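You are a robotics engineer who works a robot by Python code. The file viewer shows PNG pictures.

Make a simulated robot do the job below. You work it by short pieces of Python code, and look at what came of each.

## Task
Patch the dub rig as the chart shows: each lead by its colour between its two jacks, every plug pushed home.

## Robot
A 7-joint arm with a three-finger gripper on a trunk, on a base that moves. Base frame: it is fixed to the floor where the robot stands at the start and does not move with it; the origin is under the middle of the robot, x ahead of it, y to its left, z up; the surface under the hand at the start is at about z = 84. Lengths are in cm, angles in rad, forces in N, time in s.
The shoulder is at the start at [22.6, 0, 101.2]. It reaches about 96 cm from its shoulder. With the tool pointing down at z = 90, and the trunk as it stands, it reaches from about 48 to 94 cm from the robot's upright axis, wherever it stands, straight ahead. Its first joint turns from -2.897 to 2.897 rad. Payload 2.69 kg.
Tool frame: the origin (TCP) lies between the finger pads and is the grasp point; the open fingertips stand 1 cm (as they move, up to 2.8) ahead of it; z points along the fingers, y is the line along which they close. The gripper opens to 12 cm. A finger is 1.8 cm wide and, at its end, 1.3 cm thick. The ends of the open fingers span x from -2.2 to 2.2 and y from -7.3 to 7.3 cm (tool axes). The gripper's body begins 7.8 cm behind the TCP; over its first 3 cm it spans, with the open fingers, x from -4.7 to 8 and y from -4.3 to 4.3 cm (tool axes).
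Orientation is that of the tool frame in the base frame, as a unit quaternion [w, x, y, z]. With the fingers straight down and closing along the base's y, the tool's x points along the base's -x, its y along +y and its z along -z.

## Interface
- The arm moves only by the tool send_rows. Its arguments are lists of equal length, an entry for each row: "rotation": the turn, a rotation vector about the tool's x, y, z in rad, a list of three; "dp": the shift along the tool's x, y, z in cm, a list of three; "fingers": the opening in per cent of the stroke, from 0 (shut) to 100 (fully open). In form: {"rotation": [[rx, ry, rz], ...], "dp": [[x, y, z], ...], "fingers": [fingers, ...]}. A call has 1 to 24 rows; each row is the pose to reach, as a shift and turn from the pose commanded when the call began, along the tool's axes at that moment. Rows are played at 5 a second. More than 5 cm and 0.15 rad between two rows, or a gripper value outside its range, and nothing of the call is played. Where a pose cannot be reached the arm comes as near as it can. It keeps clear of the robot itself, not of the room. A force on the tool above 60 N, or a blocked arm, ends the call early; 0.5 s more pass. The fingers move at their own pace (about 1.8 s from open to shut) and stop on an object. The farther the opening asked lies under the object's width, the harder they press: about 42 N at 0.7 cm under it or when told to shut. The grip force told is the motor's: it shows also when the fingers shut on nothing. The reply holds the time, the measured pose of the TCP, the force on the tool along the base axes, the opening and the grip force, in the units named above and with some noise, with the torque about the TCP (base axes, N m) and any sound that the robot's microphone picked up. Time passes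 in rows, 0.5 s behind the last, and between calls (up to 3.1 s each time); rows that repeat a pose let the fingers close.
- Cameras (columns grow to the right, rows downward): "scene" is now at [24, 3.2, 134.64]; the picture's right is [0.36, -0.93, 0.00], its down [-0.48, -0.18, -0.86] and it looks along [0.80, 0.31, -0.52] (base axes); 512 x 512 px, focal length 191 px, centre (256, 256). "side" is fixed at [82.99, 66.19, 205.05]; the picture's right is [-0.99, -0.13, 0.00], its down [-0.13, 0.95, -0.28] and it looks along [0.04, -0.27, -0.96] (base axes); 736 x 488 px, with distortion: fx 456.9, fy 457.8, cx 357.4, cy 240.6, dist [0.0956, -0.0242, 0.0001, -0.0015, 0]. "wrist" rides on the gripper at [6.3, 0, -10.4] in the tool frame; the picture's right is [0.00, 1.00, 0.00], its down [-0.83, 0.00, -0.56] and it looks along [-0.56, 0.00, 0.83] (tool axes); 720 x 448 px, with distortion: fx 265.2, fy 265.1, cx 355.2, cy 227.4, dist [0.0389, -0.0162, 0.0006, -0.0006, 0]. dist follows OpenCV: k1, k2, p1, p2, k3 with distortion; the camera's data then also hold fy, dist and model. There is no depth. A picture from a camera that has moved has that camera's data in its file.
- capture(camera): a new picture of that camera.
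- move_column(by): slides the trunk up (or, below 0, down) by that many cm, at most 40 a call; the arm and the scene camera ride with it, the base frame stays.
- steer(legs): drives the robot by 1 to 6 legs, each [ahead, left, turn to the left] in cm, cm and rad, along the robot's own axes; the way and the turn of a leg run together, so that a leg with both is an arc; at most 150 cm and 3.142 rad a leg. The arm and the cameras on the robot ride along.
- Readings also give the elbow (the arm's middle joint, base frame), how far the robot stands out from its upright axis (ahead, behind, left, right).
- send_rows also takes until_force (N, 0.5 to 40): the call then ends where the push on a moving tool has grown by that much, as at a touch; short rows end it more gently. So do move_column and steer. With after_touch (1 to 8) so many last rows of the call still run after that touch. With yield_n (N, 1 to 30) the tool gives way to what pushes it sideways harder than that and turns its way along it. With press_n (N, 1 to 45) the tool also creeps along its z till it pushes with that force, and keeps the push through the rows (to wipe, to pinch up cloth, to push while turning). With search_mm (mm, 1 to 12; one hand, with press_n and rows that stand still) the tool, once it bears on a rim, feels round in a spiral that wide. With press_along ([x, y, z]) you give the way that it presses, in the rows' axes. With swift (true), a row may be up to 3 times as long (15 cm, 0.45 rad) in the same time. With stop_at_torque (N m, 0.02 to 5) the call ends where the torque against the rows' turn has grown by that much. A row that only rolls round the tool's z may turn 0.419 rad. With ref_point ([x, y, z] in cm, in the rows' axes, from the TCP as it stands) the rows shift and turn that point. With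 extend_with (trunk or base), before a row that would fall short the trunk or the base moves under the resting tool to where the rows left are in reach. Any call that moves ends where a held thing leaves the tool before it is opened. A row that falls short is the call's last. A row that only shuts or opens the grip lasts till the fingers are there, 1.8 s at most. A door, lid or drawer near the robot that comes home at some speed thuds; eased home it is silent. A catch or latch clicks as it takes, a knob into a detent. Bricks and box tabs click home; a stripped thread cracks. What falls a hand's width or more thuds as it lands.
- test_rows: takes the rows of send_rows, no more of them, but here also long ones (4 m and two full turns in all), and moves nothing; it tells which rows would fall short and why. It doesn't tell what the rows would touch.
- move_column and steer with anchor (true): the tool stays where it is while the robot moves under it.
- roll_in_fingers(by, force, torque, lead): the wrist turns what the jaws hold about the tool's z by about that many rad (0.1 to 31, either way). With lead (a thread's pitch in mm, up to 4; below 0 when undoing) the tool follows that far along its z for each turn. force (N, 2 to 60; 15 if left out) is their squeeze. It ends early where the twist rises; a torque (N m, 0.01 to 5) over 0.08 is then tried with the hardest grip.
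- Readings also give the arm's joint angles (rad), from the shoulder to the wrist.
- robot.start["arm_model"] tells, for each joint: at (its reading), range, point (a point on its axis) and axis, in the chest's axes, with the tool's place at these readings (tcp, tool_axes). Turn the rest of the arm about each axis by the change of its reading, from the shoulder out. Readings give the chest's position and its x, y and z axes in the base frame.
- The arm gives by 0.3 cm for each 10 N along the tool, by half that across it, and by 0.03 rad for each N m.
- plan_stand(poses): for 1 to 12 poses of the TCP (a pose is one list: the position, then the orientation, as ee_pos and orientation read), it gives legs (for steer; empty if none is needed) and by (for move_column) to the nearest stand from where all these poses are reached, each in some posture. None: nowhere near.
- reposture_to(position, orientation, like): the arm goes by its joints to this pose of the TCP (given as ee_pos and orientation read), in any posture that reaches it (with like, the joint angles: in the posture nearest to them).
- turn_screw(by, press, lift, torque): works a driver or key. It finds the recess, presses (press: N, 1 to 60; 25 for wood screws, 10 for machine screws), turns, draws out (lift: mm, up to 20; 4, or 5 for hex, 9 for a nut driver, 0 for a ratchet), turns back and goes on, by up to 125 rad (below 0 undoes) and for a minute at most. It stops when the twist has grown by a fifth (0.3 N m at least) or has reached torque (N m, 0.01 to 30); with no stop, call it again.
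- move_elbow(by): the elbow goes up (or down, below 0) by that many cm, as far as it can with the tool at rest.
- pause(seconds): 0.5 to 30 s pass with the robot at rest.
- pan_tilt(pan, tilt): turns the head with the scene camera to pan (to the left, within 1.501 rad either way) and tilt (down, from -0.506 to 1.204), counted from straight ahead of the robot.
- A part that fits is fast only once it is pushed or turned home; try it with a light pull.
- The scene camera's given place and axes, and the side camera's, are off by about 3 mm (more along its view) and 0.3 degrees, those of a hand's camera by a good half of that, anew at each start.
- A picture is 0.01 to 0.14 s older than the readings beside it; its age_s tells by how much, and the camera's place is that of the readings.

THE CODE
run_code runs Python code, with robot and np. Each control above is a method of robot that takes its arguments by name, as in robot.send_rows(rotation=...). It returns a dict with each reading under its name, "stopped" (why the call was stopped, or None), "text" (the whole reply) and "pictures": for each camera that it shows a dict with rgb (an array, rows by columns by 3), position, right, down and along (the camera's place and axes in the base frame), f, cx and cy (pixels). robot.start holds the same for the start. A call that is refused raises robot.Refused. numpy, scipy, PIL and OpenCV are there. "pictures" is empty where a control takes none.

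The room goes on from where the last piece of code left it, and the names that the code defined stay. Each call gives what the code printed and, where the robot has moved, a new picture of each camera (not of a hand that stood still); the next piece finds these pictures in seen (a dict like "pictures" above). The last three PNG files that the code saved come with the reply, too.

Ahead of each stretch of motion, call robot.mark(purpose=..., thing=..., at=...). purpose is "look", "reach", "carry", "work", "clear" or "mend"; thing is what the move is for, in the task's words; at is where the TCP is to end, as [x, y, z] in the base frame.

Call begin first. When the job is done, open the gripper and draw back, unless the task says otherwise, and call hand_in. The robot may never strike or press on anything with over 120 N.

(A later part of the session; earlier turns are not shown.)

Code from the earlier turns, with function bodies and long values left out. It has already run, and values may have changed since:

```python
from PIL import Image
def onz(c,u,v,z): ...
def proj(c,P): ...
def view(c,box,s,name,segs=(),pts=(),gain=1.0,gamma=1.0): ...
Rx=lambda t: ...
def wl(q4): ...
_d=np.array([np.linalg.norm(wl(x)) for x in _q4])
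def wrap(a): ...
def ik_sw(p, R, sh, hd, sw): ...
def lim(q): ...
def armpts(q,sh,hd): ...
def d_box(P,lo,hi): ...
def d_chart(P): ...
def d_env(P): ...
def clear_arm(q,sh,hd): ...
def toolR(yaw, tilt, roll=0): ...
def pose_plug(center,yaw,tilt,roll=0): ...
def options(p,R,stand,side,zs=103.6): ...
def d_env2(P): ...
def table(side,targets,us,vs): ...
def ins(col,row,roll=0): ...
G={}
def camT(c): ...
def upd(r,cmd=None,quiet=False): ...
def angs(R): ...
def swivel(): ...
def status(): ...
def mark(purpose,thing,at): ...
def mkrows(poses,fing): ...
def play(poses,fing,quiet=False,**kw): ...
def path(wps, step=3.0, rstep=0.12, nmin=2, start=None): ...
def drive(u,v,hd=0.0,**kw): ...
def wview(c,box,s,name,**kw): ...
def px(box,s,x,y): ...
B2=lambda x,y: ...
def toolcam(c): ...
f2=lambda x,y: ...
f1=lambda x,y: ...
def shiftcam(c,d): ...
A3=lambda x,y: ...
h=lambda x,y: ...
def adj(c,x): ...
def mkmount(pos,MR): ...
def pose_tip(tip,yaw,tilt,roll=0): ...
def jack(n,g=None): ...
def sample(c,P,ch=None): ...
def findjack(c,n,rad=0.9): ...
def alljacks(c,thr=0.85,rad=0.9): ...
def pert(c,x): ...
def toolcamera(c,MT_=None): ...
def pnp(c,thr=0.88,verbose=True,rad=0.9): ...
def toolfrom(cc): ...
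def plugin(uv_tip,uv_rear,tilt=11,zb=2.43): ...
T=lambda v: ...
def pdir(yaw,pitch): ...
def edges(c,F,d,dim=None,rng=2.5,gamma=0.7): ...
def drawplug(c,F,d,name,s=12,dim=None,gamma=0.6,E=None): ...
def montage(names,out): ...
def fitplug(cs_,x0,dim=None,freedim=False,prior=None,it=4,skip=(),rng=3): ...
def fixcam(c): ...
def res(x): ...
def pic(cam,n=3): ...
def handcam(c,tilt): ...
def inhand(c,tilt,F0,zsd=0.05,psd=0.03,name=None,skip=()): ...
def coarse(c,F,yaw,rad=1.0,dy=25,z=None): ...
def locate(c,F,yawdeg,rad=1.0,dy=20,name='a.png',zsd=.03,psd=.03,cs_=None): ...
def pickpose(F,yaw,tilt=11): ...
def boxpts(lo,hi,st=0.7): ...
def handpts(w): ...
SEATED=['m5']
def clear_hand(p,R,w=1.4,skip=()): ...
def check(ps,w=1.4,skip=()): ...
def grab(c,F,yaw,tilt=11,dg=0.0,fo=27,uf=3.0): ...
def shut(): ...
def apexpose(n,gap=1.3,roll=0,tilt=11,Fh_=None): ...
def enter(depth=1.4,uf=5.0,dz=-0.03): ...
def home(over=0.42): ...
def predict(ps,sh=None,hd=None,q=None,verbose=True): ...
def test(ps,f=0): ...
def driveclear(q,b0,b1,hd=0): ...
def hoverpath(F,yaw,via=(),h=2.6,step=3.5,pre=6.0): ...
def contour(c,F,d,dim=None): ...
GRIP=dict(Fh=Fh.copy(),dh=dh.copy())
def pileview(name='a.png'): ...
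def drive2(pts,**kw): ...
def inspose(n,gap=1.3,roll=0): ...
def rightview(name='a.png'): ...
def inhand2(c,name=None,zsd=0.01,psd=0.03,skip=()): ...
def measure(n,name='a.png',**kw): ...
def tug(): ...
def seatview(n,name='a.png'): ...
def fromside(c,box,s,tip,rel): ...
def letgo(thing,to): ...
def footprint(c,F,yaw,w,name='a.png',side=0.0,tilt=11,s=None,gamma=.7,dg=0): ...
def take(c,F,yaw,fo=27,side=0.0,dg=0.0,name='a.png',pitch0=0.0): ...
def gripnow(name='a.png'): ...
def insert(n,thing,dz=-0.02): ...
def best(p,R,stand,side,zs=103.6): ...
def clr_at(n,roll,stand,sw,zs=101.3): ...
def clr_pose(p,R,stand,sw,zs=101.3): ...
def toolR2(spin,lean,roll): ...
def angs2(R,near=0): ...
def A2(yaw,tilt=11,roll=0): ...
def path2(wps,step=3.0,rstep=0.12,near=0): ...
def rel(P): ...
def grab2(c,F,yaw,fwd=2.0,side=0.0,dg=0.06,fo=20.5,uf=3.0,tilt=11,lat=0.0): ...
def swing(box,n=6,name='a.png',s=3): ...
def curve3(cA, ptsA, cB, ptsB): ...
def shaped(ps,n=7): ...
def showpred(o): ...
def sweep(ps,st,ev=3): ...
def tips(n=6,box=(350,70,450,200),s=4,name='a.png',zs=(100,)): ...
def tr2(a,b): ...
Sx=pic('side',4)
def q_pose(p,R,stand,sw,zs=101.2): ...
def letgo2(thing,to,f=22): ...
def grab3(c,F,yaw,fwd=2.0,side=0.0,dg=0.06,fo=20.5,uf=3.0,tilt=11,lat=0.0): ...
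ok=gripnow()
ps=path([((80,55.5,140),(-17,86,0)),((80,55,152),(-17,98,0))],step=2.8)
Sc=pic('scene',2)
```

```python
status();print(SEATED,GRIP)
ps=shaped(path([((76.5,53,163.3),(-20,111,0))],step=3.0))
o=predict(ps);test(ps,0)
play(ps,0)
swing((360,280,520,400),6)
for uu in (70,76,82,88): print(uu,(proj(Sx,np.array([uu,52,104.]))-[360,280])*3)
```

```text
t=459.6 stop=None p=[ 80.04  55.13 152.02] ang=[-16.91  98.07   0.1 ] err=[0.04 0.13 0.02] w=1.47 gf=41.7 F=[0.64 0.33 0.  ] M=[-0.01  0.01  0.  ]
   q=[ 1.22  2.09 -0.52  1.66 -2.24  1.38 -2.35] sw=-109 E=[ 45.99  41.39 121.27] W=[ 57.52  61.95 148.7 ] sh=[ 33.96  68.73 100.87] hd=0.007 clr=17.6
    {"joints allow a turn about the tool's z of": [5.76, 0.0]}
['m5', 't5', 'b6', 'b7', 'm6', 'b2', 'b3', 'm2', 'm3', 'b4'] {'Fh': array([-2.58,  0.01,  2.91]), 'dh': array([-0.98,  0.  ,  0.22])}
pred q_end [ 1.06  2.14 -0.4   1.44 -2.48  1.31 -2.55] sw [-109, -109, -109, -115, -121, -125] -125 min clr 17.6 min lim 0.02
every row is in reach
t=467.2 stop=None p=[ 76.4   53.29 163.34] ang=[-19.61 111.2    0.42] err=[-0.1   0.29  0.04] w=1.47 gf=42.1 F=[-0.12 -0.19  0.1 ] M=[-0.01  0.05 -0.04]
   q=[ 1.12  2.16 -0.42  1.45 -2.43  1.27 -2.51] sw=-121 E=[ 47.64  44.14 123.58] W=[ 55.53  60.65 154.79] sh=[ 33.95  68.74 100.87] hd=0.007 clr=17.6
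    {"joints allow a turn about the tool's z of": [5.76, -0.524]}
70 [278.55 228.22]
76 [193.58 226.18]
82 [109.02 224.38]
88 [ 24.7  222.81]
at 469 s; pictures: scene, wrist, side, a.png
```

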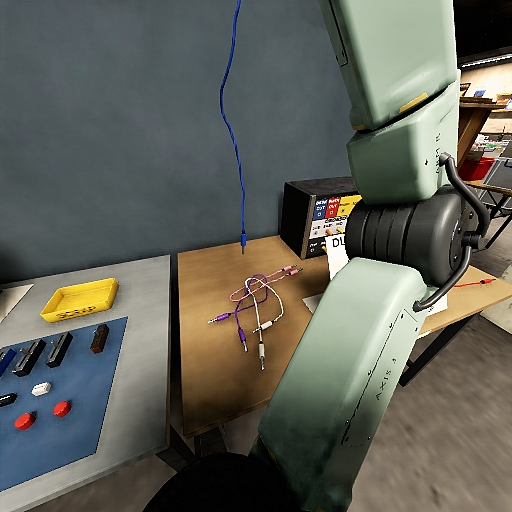

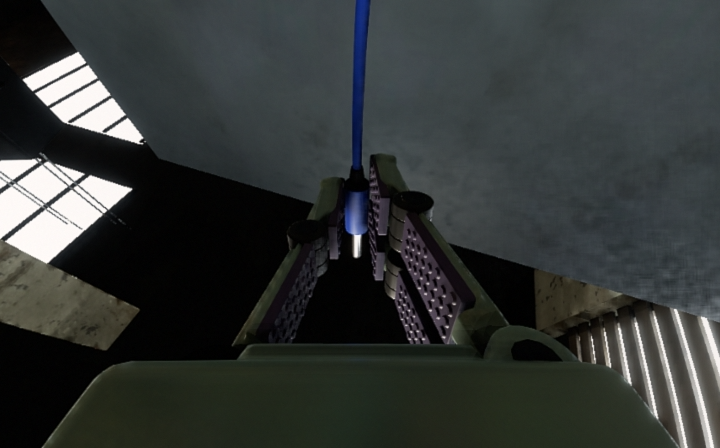

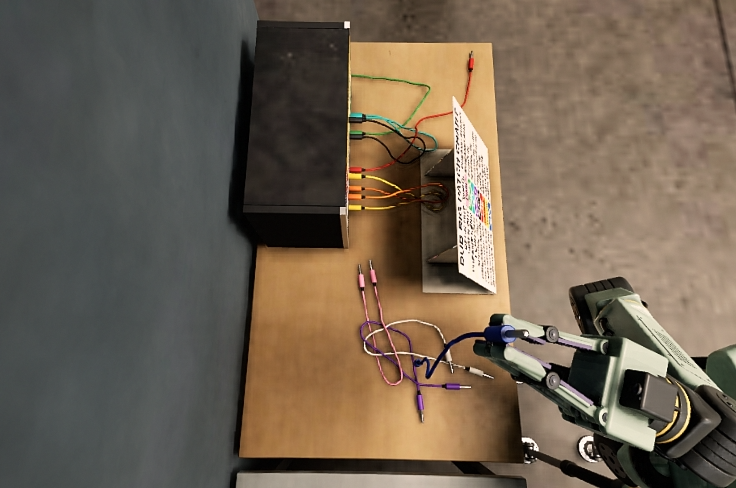

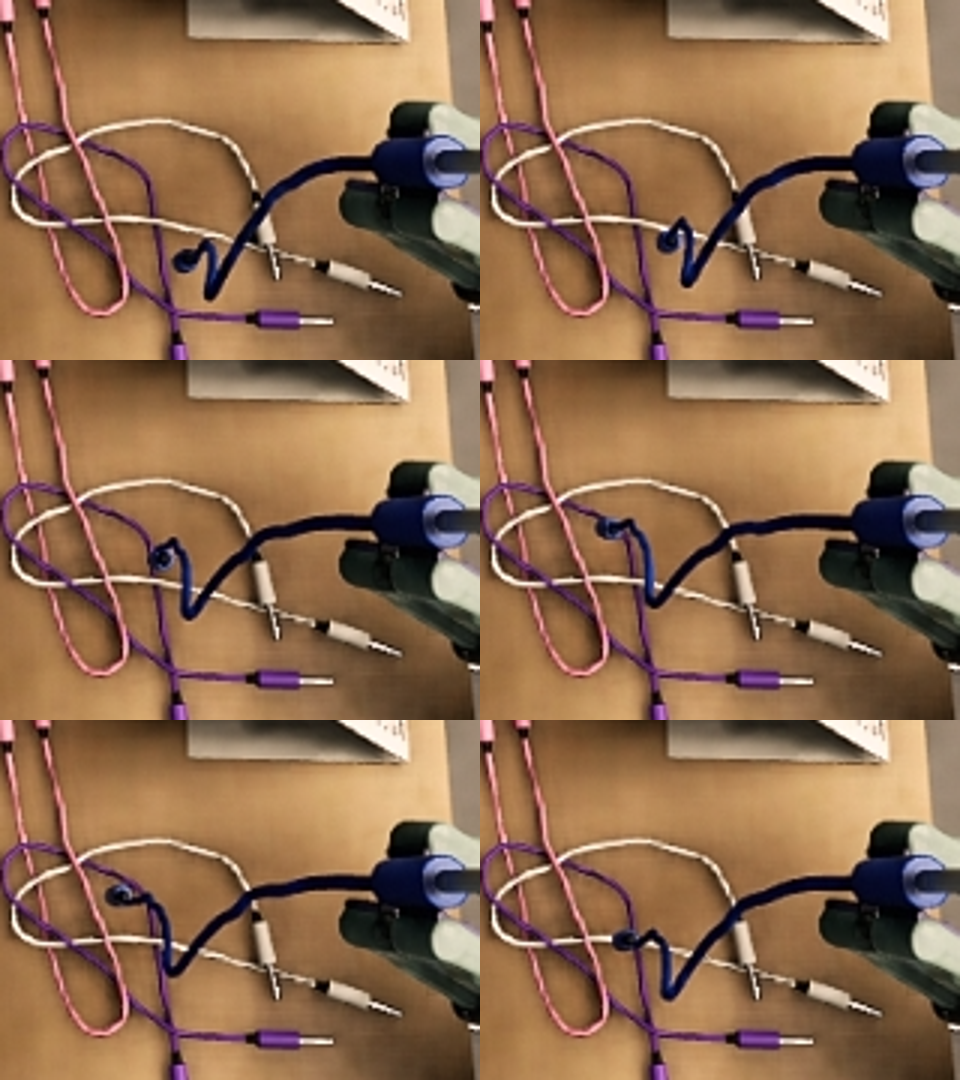

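```python
driveclear(G['q'],G['base'],(11,-16))
drive(11,-16,0)
ps1=shaped(path([((68.5,-34.5,152),(-26,98,0))],step=3.2))
ps2=path([((68,-34.3,145),(-25,90,0)),((71,-31.5,139.5),(-19,80,0)),((76,-25,132),(-8,67,0)),((78.5,-18,125),(2,54,0))],step=2.6,start=(ps1[-1][0],(-26,98,0)))
ps=ps1+ps2
print(len(ps1),len(ps2));check(ps);o=predict(ps);test(ps,0)
print(_d.min(),_d.max())
swing((360,0,480,100),6,s=4)
```

```text
drive clearance arm/hand [17.6  40.05]
t=479.6 stop=None p=[ 74.93 -32.22 163.24] ang=[-20.86 111.23   0.43] err=[0. 0. 0.] w=1.47 gf=42.2 F=[-0.4   0.05 -0.3 ] M=[ 0.03  0.03 -0.01]
   q=[ 1.08  2.15 -0.4   1.45 -2.46  1.29 -2.54] sw=-124 E=[ 47.31 -40.4  123.24] W=[ 54.55 -24.29 154.81] sh=[ 33.12 -15.68 100.96] hd=-0.016 clr=18.3
12 16
n 28 {'wrist-chart': 31.8}
pred q_end [ 0.99  1.83 -0.57  1.95 -1.73  1.84 -2.27] sw [-124, -124, -128, -128, -130, -124, -118] -115 min clr 17.6 min lim 0.02
every row is in reach
every row is in reach
27.206105238949018 72.34512382154446
at 482 s; pictures: scene, wrist, side, a.png
```

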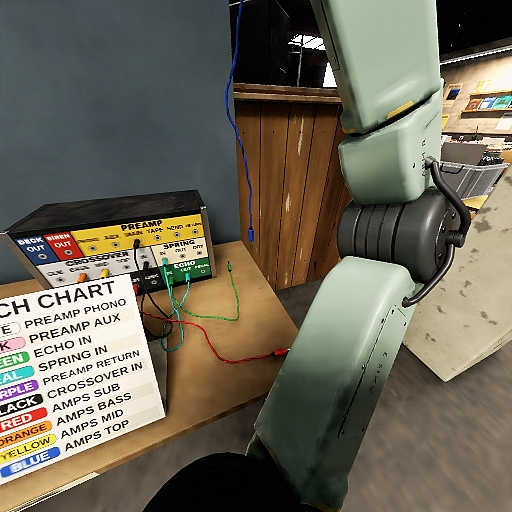

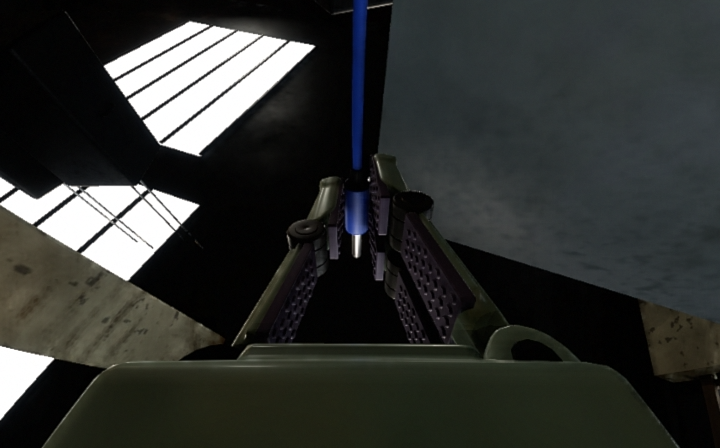

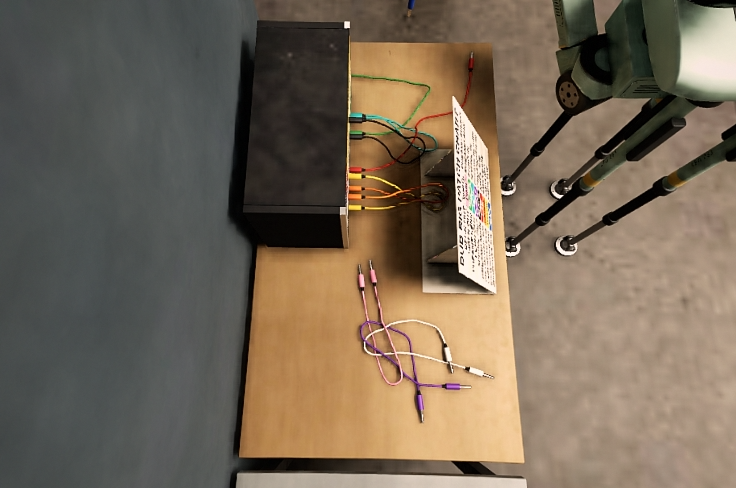

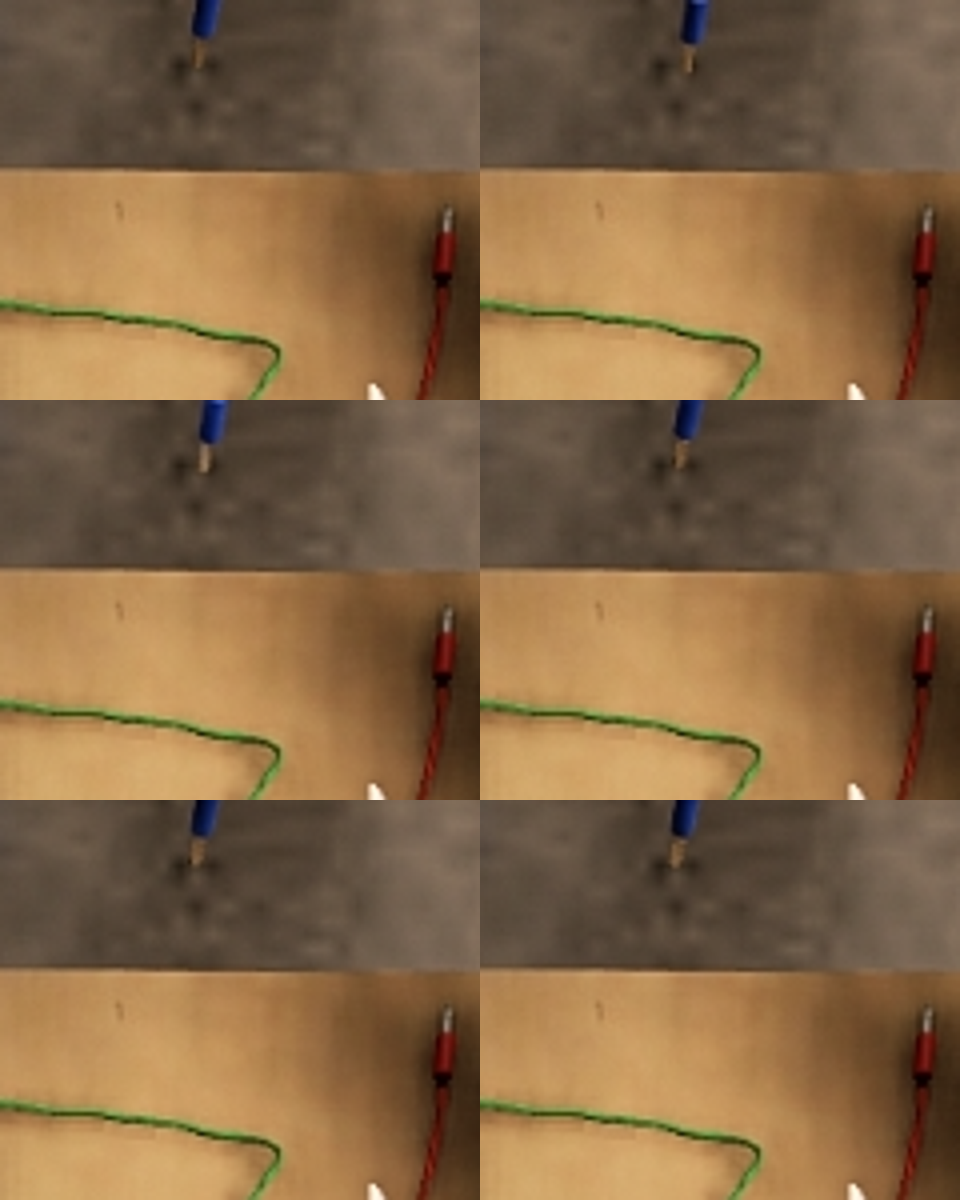

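```python
print(onz(Sx,410,17,102))
ps1=shaped(path([((66,-35,152),(-28,98,0))],step=3.2))
ps2=path([((65.7,-35,145),(-27,90,0)),((70,-33,139.5),(-20,80,0)),((77,-27,132),(-9,67,0)),((80,-17,125),(2,53,0))],step=2.7,start=(ps1[-1][0],(-28,98,0)))
o=predict(ps1+ps2);test(ps1+ps2,0)
play(ps1,0,quiet=True);play(ps2,0)
Sc=pic('scene',3);Sx=pic('side',3)
view(Sx,(335,30,505,220),5,'a.png',gamma=.8)
view(Sc,(120,200,330,420),4.5,'b.png',gamma=.8)
pt,at=inspose('m4',1.7,6)
ps=path([((83,-6,118),(4,36,2)),((85,1.5,111),(2,20,5)),((85.6,2.4,104),(0,14,6)),(pt,at)],step=2.8)
check(ps);o=predict(ps);sweep(ps,G['base'],3)
p_,a_=inspose('m4',0,6);print({k:round(float(v),1) for k,v in clear_hand(p_+[3,0,0],toolR(*np.radians(a_)),2.6).items() if v<3})
```

```text
[ 77.68 -35.84 102.  ]
pred q_end [ 0.86  1.79 -0.55  1.91 -1.83  1.94 -2.3 ] sw [-124, -124, -130, -133, -137, -133, -127, -121] -121 min clr 16.6 min lim 0.02
every row is in reach
every row is in reach
t=488.5 stop=None p=[ 80.08 -16.95 125.12] ang=[ 1.85 52.63 -0.19] err=[0.08 0.05 0.12] w=1.47 gf=42.1 F=[0.39 0.76 0.3 ] M=[-0.02  0.    0.  ]
   q=[ 1.04  1.92 -0.66  1.9  -1.67  1.73 -2.25] sw=-105 E=[ 51.2  -43.36 116.06] W=[ 61.32 -17.69 139.46] sh=[ 33.09 -15.84 101.12] hd=-0.016 clr=18.3
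    {"joints allow a turn about the tool's z of": [5.236, -0.698]}
n 15 {'rig': (5.0, 13), 'chart': (5.6, 13), 'm5': (3.6, 14), 't5': (3.5, 10), 'm3': (3.1, 14), 'wrist-chart': 15.5}
pred q_end [ 0.41  1.87 -1.33  1.58 -1.52  1.82 -1.99] sw [-104, -98, -92, -89, -87, -87, -87, -87] -87 min clr 3.6 min lim 0.11
0 [ 80. -16. 125.]   -    18.7  18.7  18.7  18.1  16.9   -  
3 [ 82. -10. 121.]   -    18.7  18.7  18.1  17.1   -     -  
6 [ 84.  -3. 116.]   -    16.8  15.3  13.6   -     -     -  
9 [ 85.   2. 110.]   -    11.1   9.3   -     -     -     -  
12 [ 86.   2. 102.]   7.6   6.2   4.8   3.3   -     -     -  
{'rig': 0.3, 'm5': 2.3, 't5': 2.2, 'm3': 2.3}
at 489 s; pictures: scene, wrist, side, a.png, b.png
```

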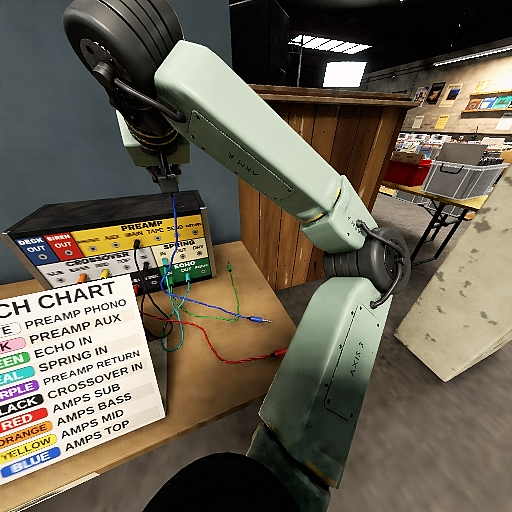

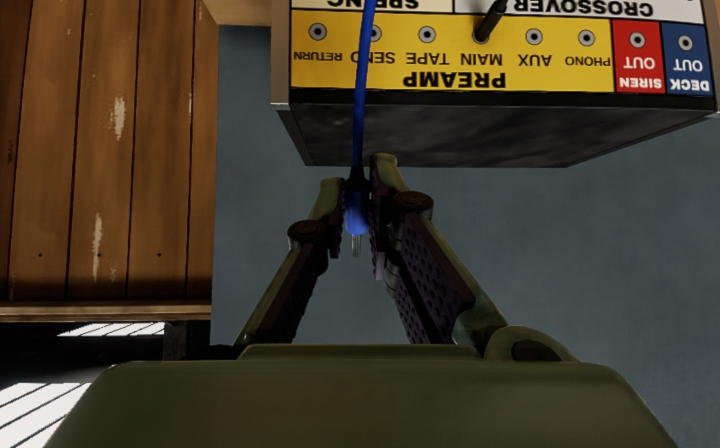

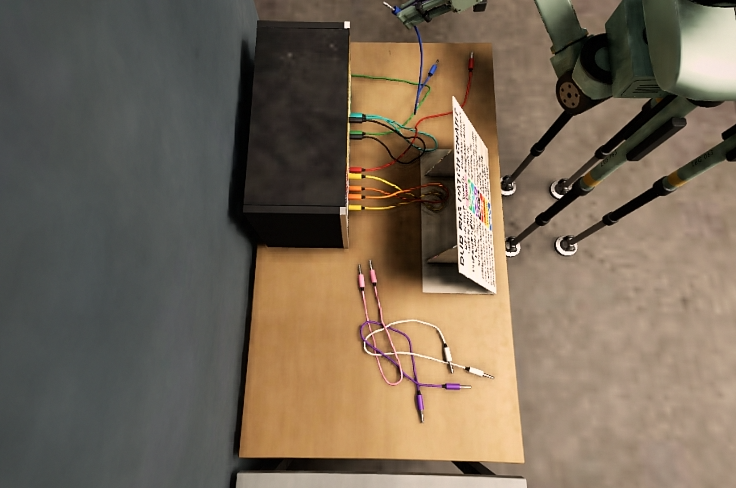

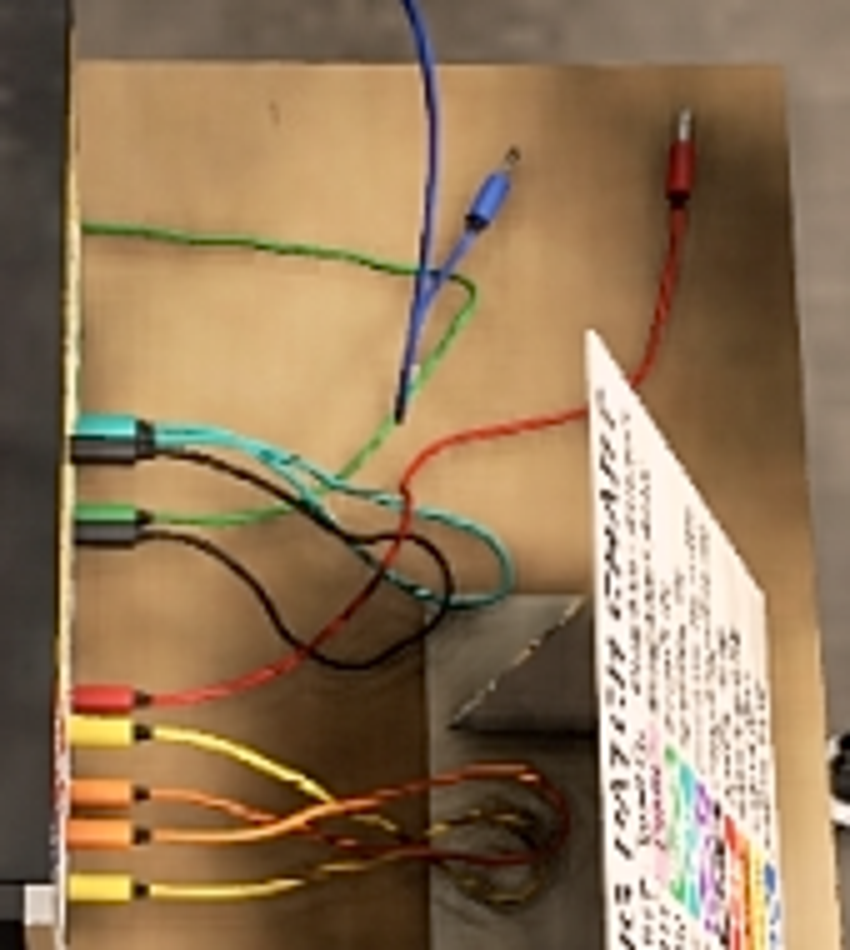

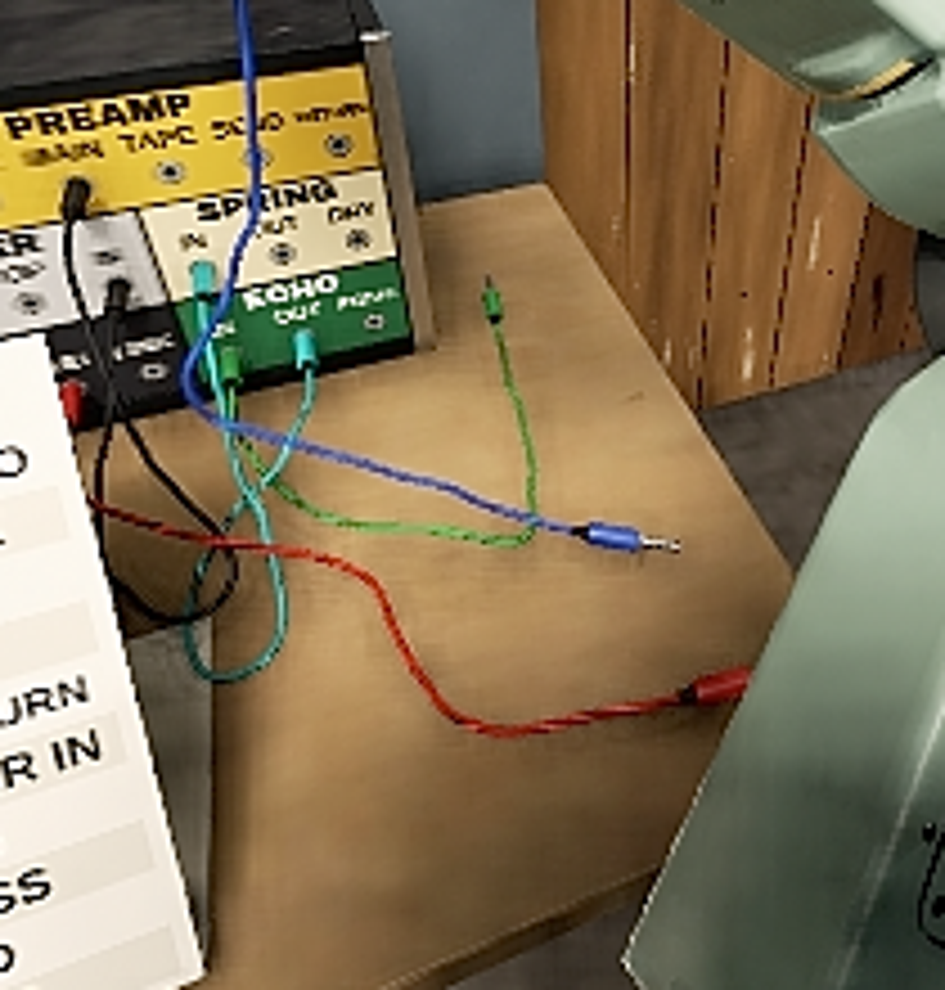

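```python
ps=path([((83,-4,119),(4,37,2)),((85,3,112),(2,21,5)),((85.6,2.6,104),(0,14,6)),(pt,at)],step=2.8)
check(ps)
play(ps,0)
measure('m4',skip=('bs',))
```

```text
n 16 {'rig': (5.0, 14), 'chart': (5.6, 14), 'm5': (3.6, 15), 't5': (4.0, 11), 'm3': (3.1, 15), 'wrist-chart': 15.5}
t=492.3 stop=None p=[85.83  2.51 98.95] ang=[-0.09 12.79  5.96] err=[0.11 0.11 0.02] w=1.47 gf=41.4 F=[ 0.5  -0.06  1.  ] M=[ 0.01 -0.02  0.  ]
   q=[ 0.41  1.89 -1.34  1.57 -1.5   1.8  -1.99] sw=-86 E=[ 65.27 -26.69 112.79] W=[ 80.48   4.89 121.71] sh=[ 32.9  -15.78 100.9 ] hd=-0.016 clr=3.5
    {"joints allow a turn about the tool's z of": [5.061, -0.873]}
pnp ['b5', 'b8', 'm1', 'm4', 'm7', 'm8', 't7'] corr [-0.02  0.03 -0.03] [-0.1 -0.2 -0.1] rms px 0.07
in hand: F [-2.58 -0.03  2.91] yaw,pitch [-0.31 -1.96] was [-2.58  0.01  2.91] [ 0.19 -1.81] rms 0.26
tool [85.75  2.67 98.84] [ 0.35 12.95  5.78] jack-apex [ 1.67 -0.25  0.07] plug yaw,pitch [0.04 0.02]
at 492 s; pictures: scene, wrist, side, a.png
```

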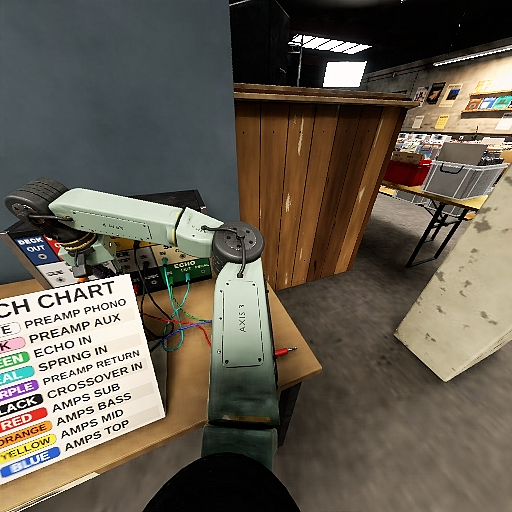

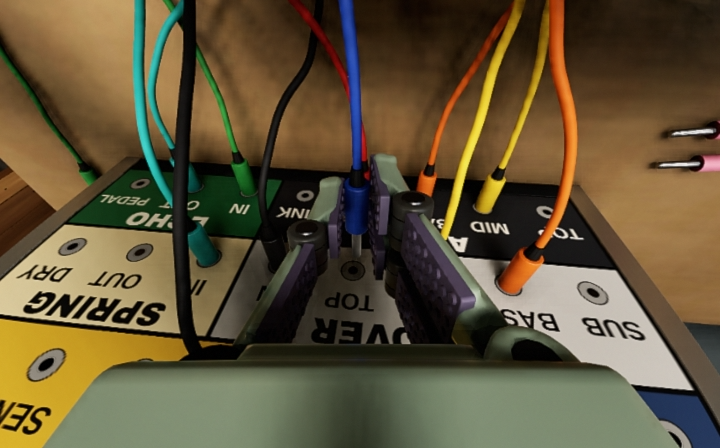

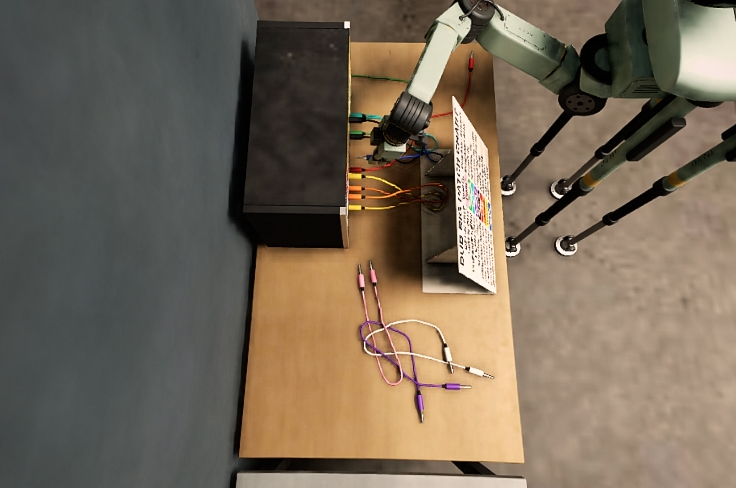

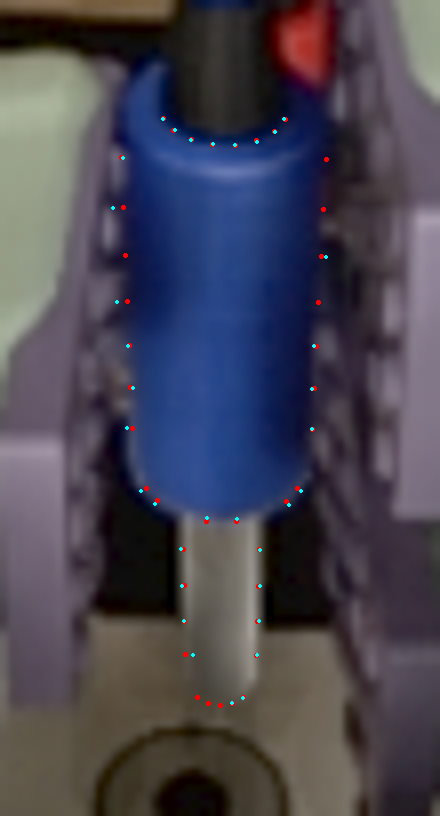

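```python
insert('m4','blue lead, first plug into CROSSOVER TOP')
status()
Sx=pic('side',4);view(Sx,(335,30,505,220),5,'b.png',gamma=.7)
```

```text
enter: stopped None depth 0.95 F [-1.07  1.14 -0.7 ] M [0.01 0.06 0.1 ] None
home: stopped None short 0.05 F [-14.82  -0.95  -0.6 ] M [-0.02  0.29 -0.09] heard snap
tug: F [2.67 2.1  1.1 ] moved 0.17 None
barrel front - jack [-0.02  0.04  0.1 ]
t=497.5 stop=None p=[90.64  2.32 99.2 ] ang=[ 0.04 13.02  5.75] err=[0.38 0.17 0.22] w=1.47 gf=42.1 F=[2.67 2.1  1.1 ] M=[ 0.   -0.05  0.08]
   q=[ 0.35  1.88 -1.38  1.4  -1.54  1.78 -2.12] sw=-86 E=[ 66.07 -24.72 112.66] W=[ 85.14   4.59 121.91] sh=[ 33.04 -15.74 100.97] hd=-0.016 clr=4.3
    {"joints allow a turn about the tool's z of": [5.061, -0.873]}
at 498 s; pictures: scene, wrist, side, a.png, b.png
```

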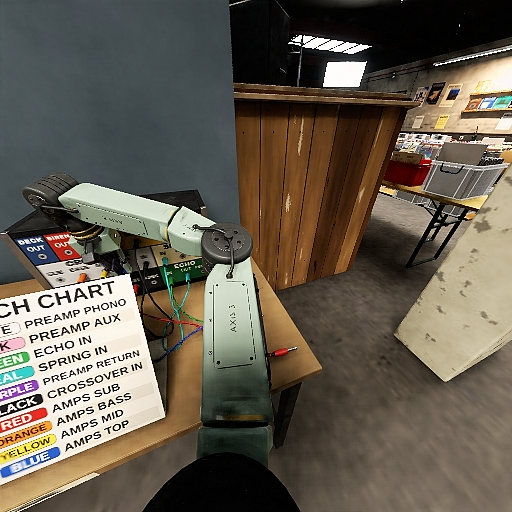

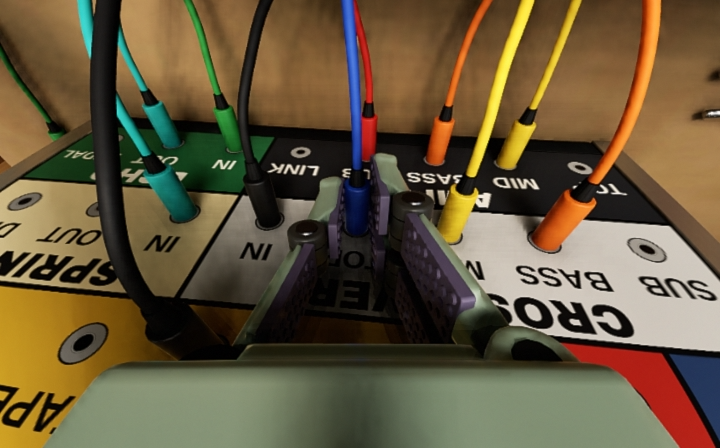

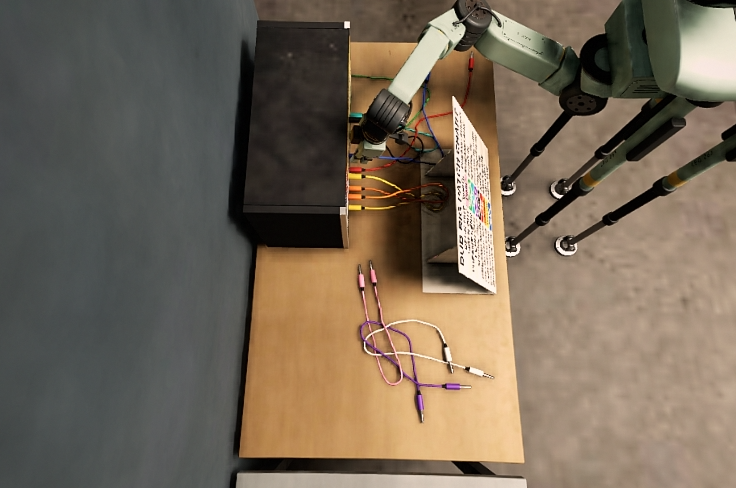

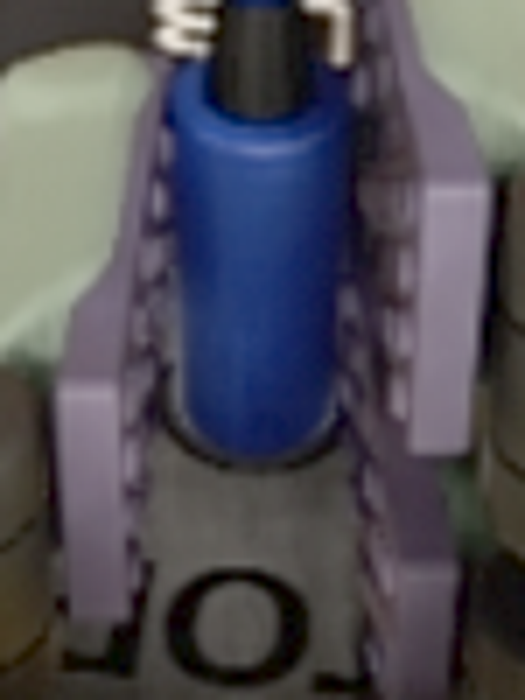

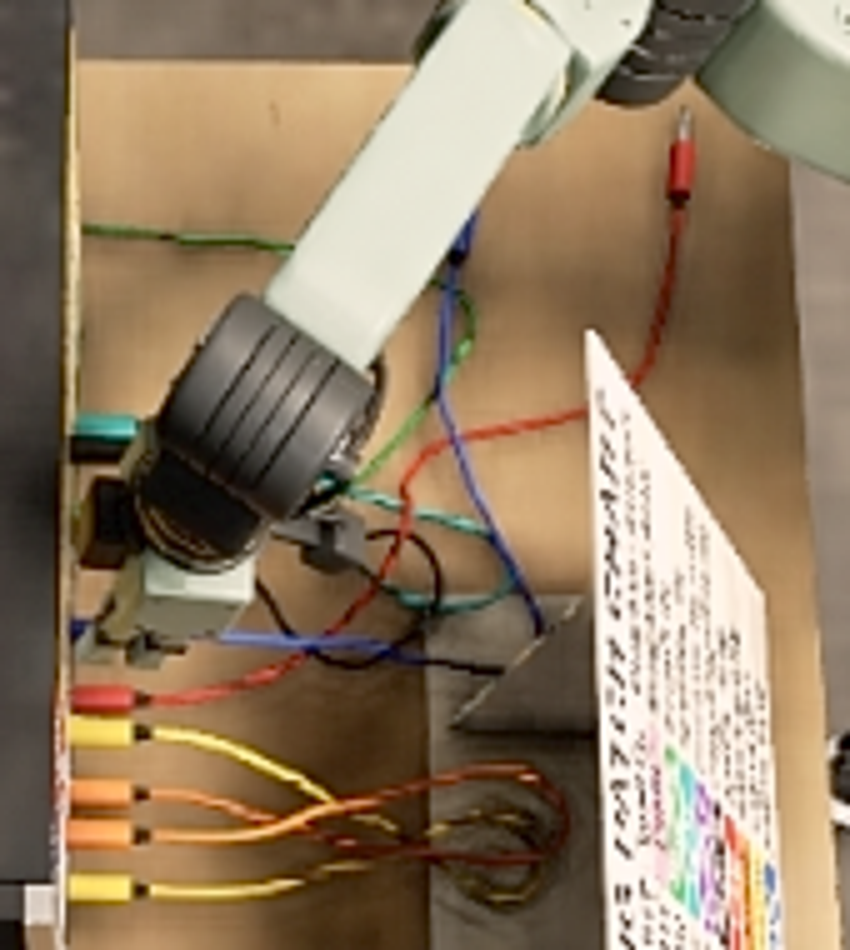

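```python
import inspect
status()
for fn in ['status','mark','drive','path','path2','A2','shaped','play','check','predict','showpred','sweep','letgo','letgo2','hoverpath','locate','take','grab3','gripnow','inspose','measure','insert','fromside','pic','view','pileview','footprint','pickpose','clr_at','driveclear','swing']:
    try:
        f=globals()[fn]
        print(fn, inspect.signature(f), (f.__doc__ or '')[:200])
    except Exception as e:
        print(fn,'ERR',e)
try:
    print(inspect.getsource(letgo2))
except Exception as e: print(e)
print(G.keys())
```

```text
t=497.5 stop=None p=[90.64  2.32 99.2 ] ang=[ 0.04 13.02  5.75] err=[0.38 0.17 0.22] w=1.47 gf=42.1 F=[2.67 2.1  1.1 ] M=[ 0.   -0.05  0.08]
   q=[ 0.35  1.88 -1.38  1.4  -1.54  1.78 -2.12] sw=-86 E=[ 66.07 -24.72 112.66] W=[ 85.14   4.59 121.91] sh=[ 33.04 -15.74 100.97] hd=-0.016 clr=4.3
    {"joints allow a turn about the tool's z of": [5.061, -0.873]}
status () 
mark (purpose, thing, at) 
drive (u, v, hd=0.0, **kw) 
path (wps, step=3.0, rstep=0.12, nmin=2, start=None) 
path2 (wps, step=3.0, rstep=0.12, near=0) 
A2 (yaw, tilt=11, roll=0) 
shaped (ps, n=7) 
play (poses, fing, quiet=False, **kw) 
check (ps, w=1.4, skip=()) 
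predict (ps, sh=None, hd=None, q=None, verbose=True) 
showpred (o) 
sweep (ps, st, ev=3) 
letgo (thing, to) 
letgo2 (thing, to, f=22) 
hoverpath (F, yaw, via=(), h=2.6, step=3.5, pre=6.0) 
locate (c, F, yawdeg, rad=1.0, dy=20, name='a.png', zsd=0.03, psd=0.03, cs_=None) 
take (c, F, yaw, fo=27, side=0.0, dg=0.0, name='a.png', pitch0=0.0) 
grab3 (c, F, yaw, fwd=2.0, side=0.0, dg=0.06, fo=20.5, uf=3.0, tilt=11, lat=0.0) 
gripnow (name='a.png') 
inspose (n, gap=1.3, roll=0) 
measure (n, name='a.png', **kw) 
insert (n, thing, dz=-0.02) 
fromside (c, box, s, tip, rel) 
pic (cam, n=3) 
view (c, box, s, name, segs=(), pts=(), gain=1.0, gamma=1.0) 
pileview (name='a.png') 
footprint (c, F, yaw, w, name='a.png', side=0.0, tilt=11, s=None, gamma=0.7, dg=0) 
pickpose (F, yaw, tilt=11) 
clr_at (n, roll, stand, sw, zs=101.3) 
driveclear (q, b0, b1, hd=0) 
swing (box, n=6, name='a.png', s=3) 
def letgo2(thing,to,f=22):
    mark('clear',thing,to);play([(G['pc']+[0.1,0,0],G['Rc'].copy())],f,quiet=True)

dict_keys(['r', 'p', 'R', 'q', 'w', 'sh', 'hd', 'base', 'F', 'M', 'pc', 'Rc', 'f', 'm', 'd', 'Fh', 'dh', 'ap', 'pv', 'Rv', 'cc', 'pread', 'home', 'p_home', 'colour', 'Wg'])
at 498 s; pictures: none, as the robot has not moved
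```

```python
S=pic('side',4);Image.fromarray(S['rgb']).resize((1472,976),Image.BICUBIC).save('a.png')
C=pic('scene',4);Image.fromarray(C['rgb']).resize((1280,1280),Image.BICUBIC).save('b.png')
W=pic('wrist',3);Image.fromarray(W['rgb']).resize((1440,896),Image.BICUBIC).save('c.png')
```

```text
at 498 s; pictures: a.png, b.png, c.png
```

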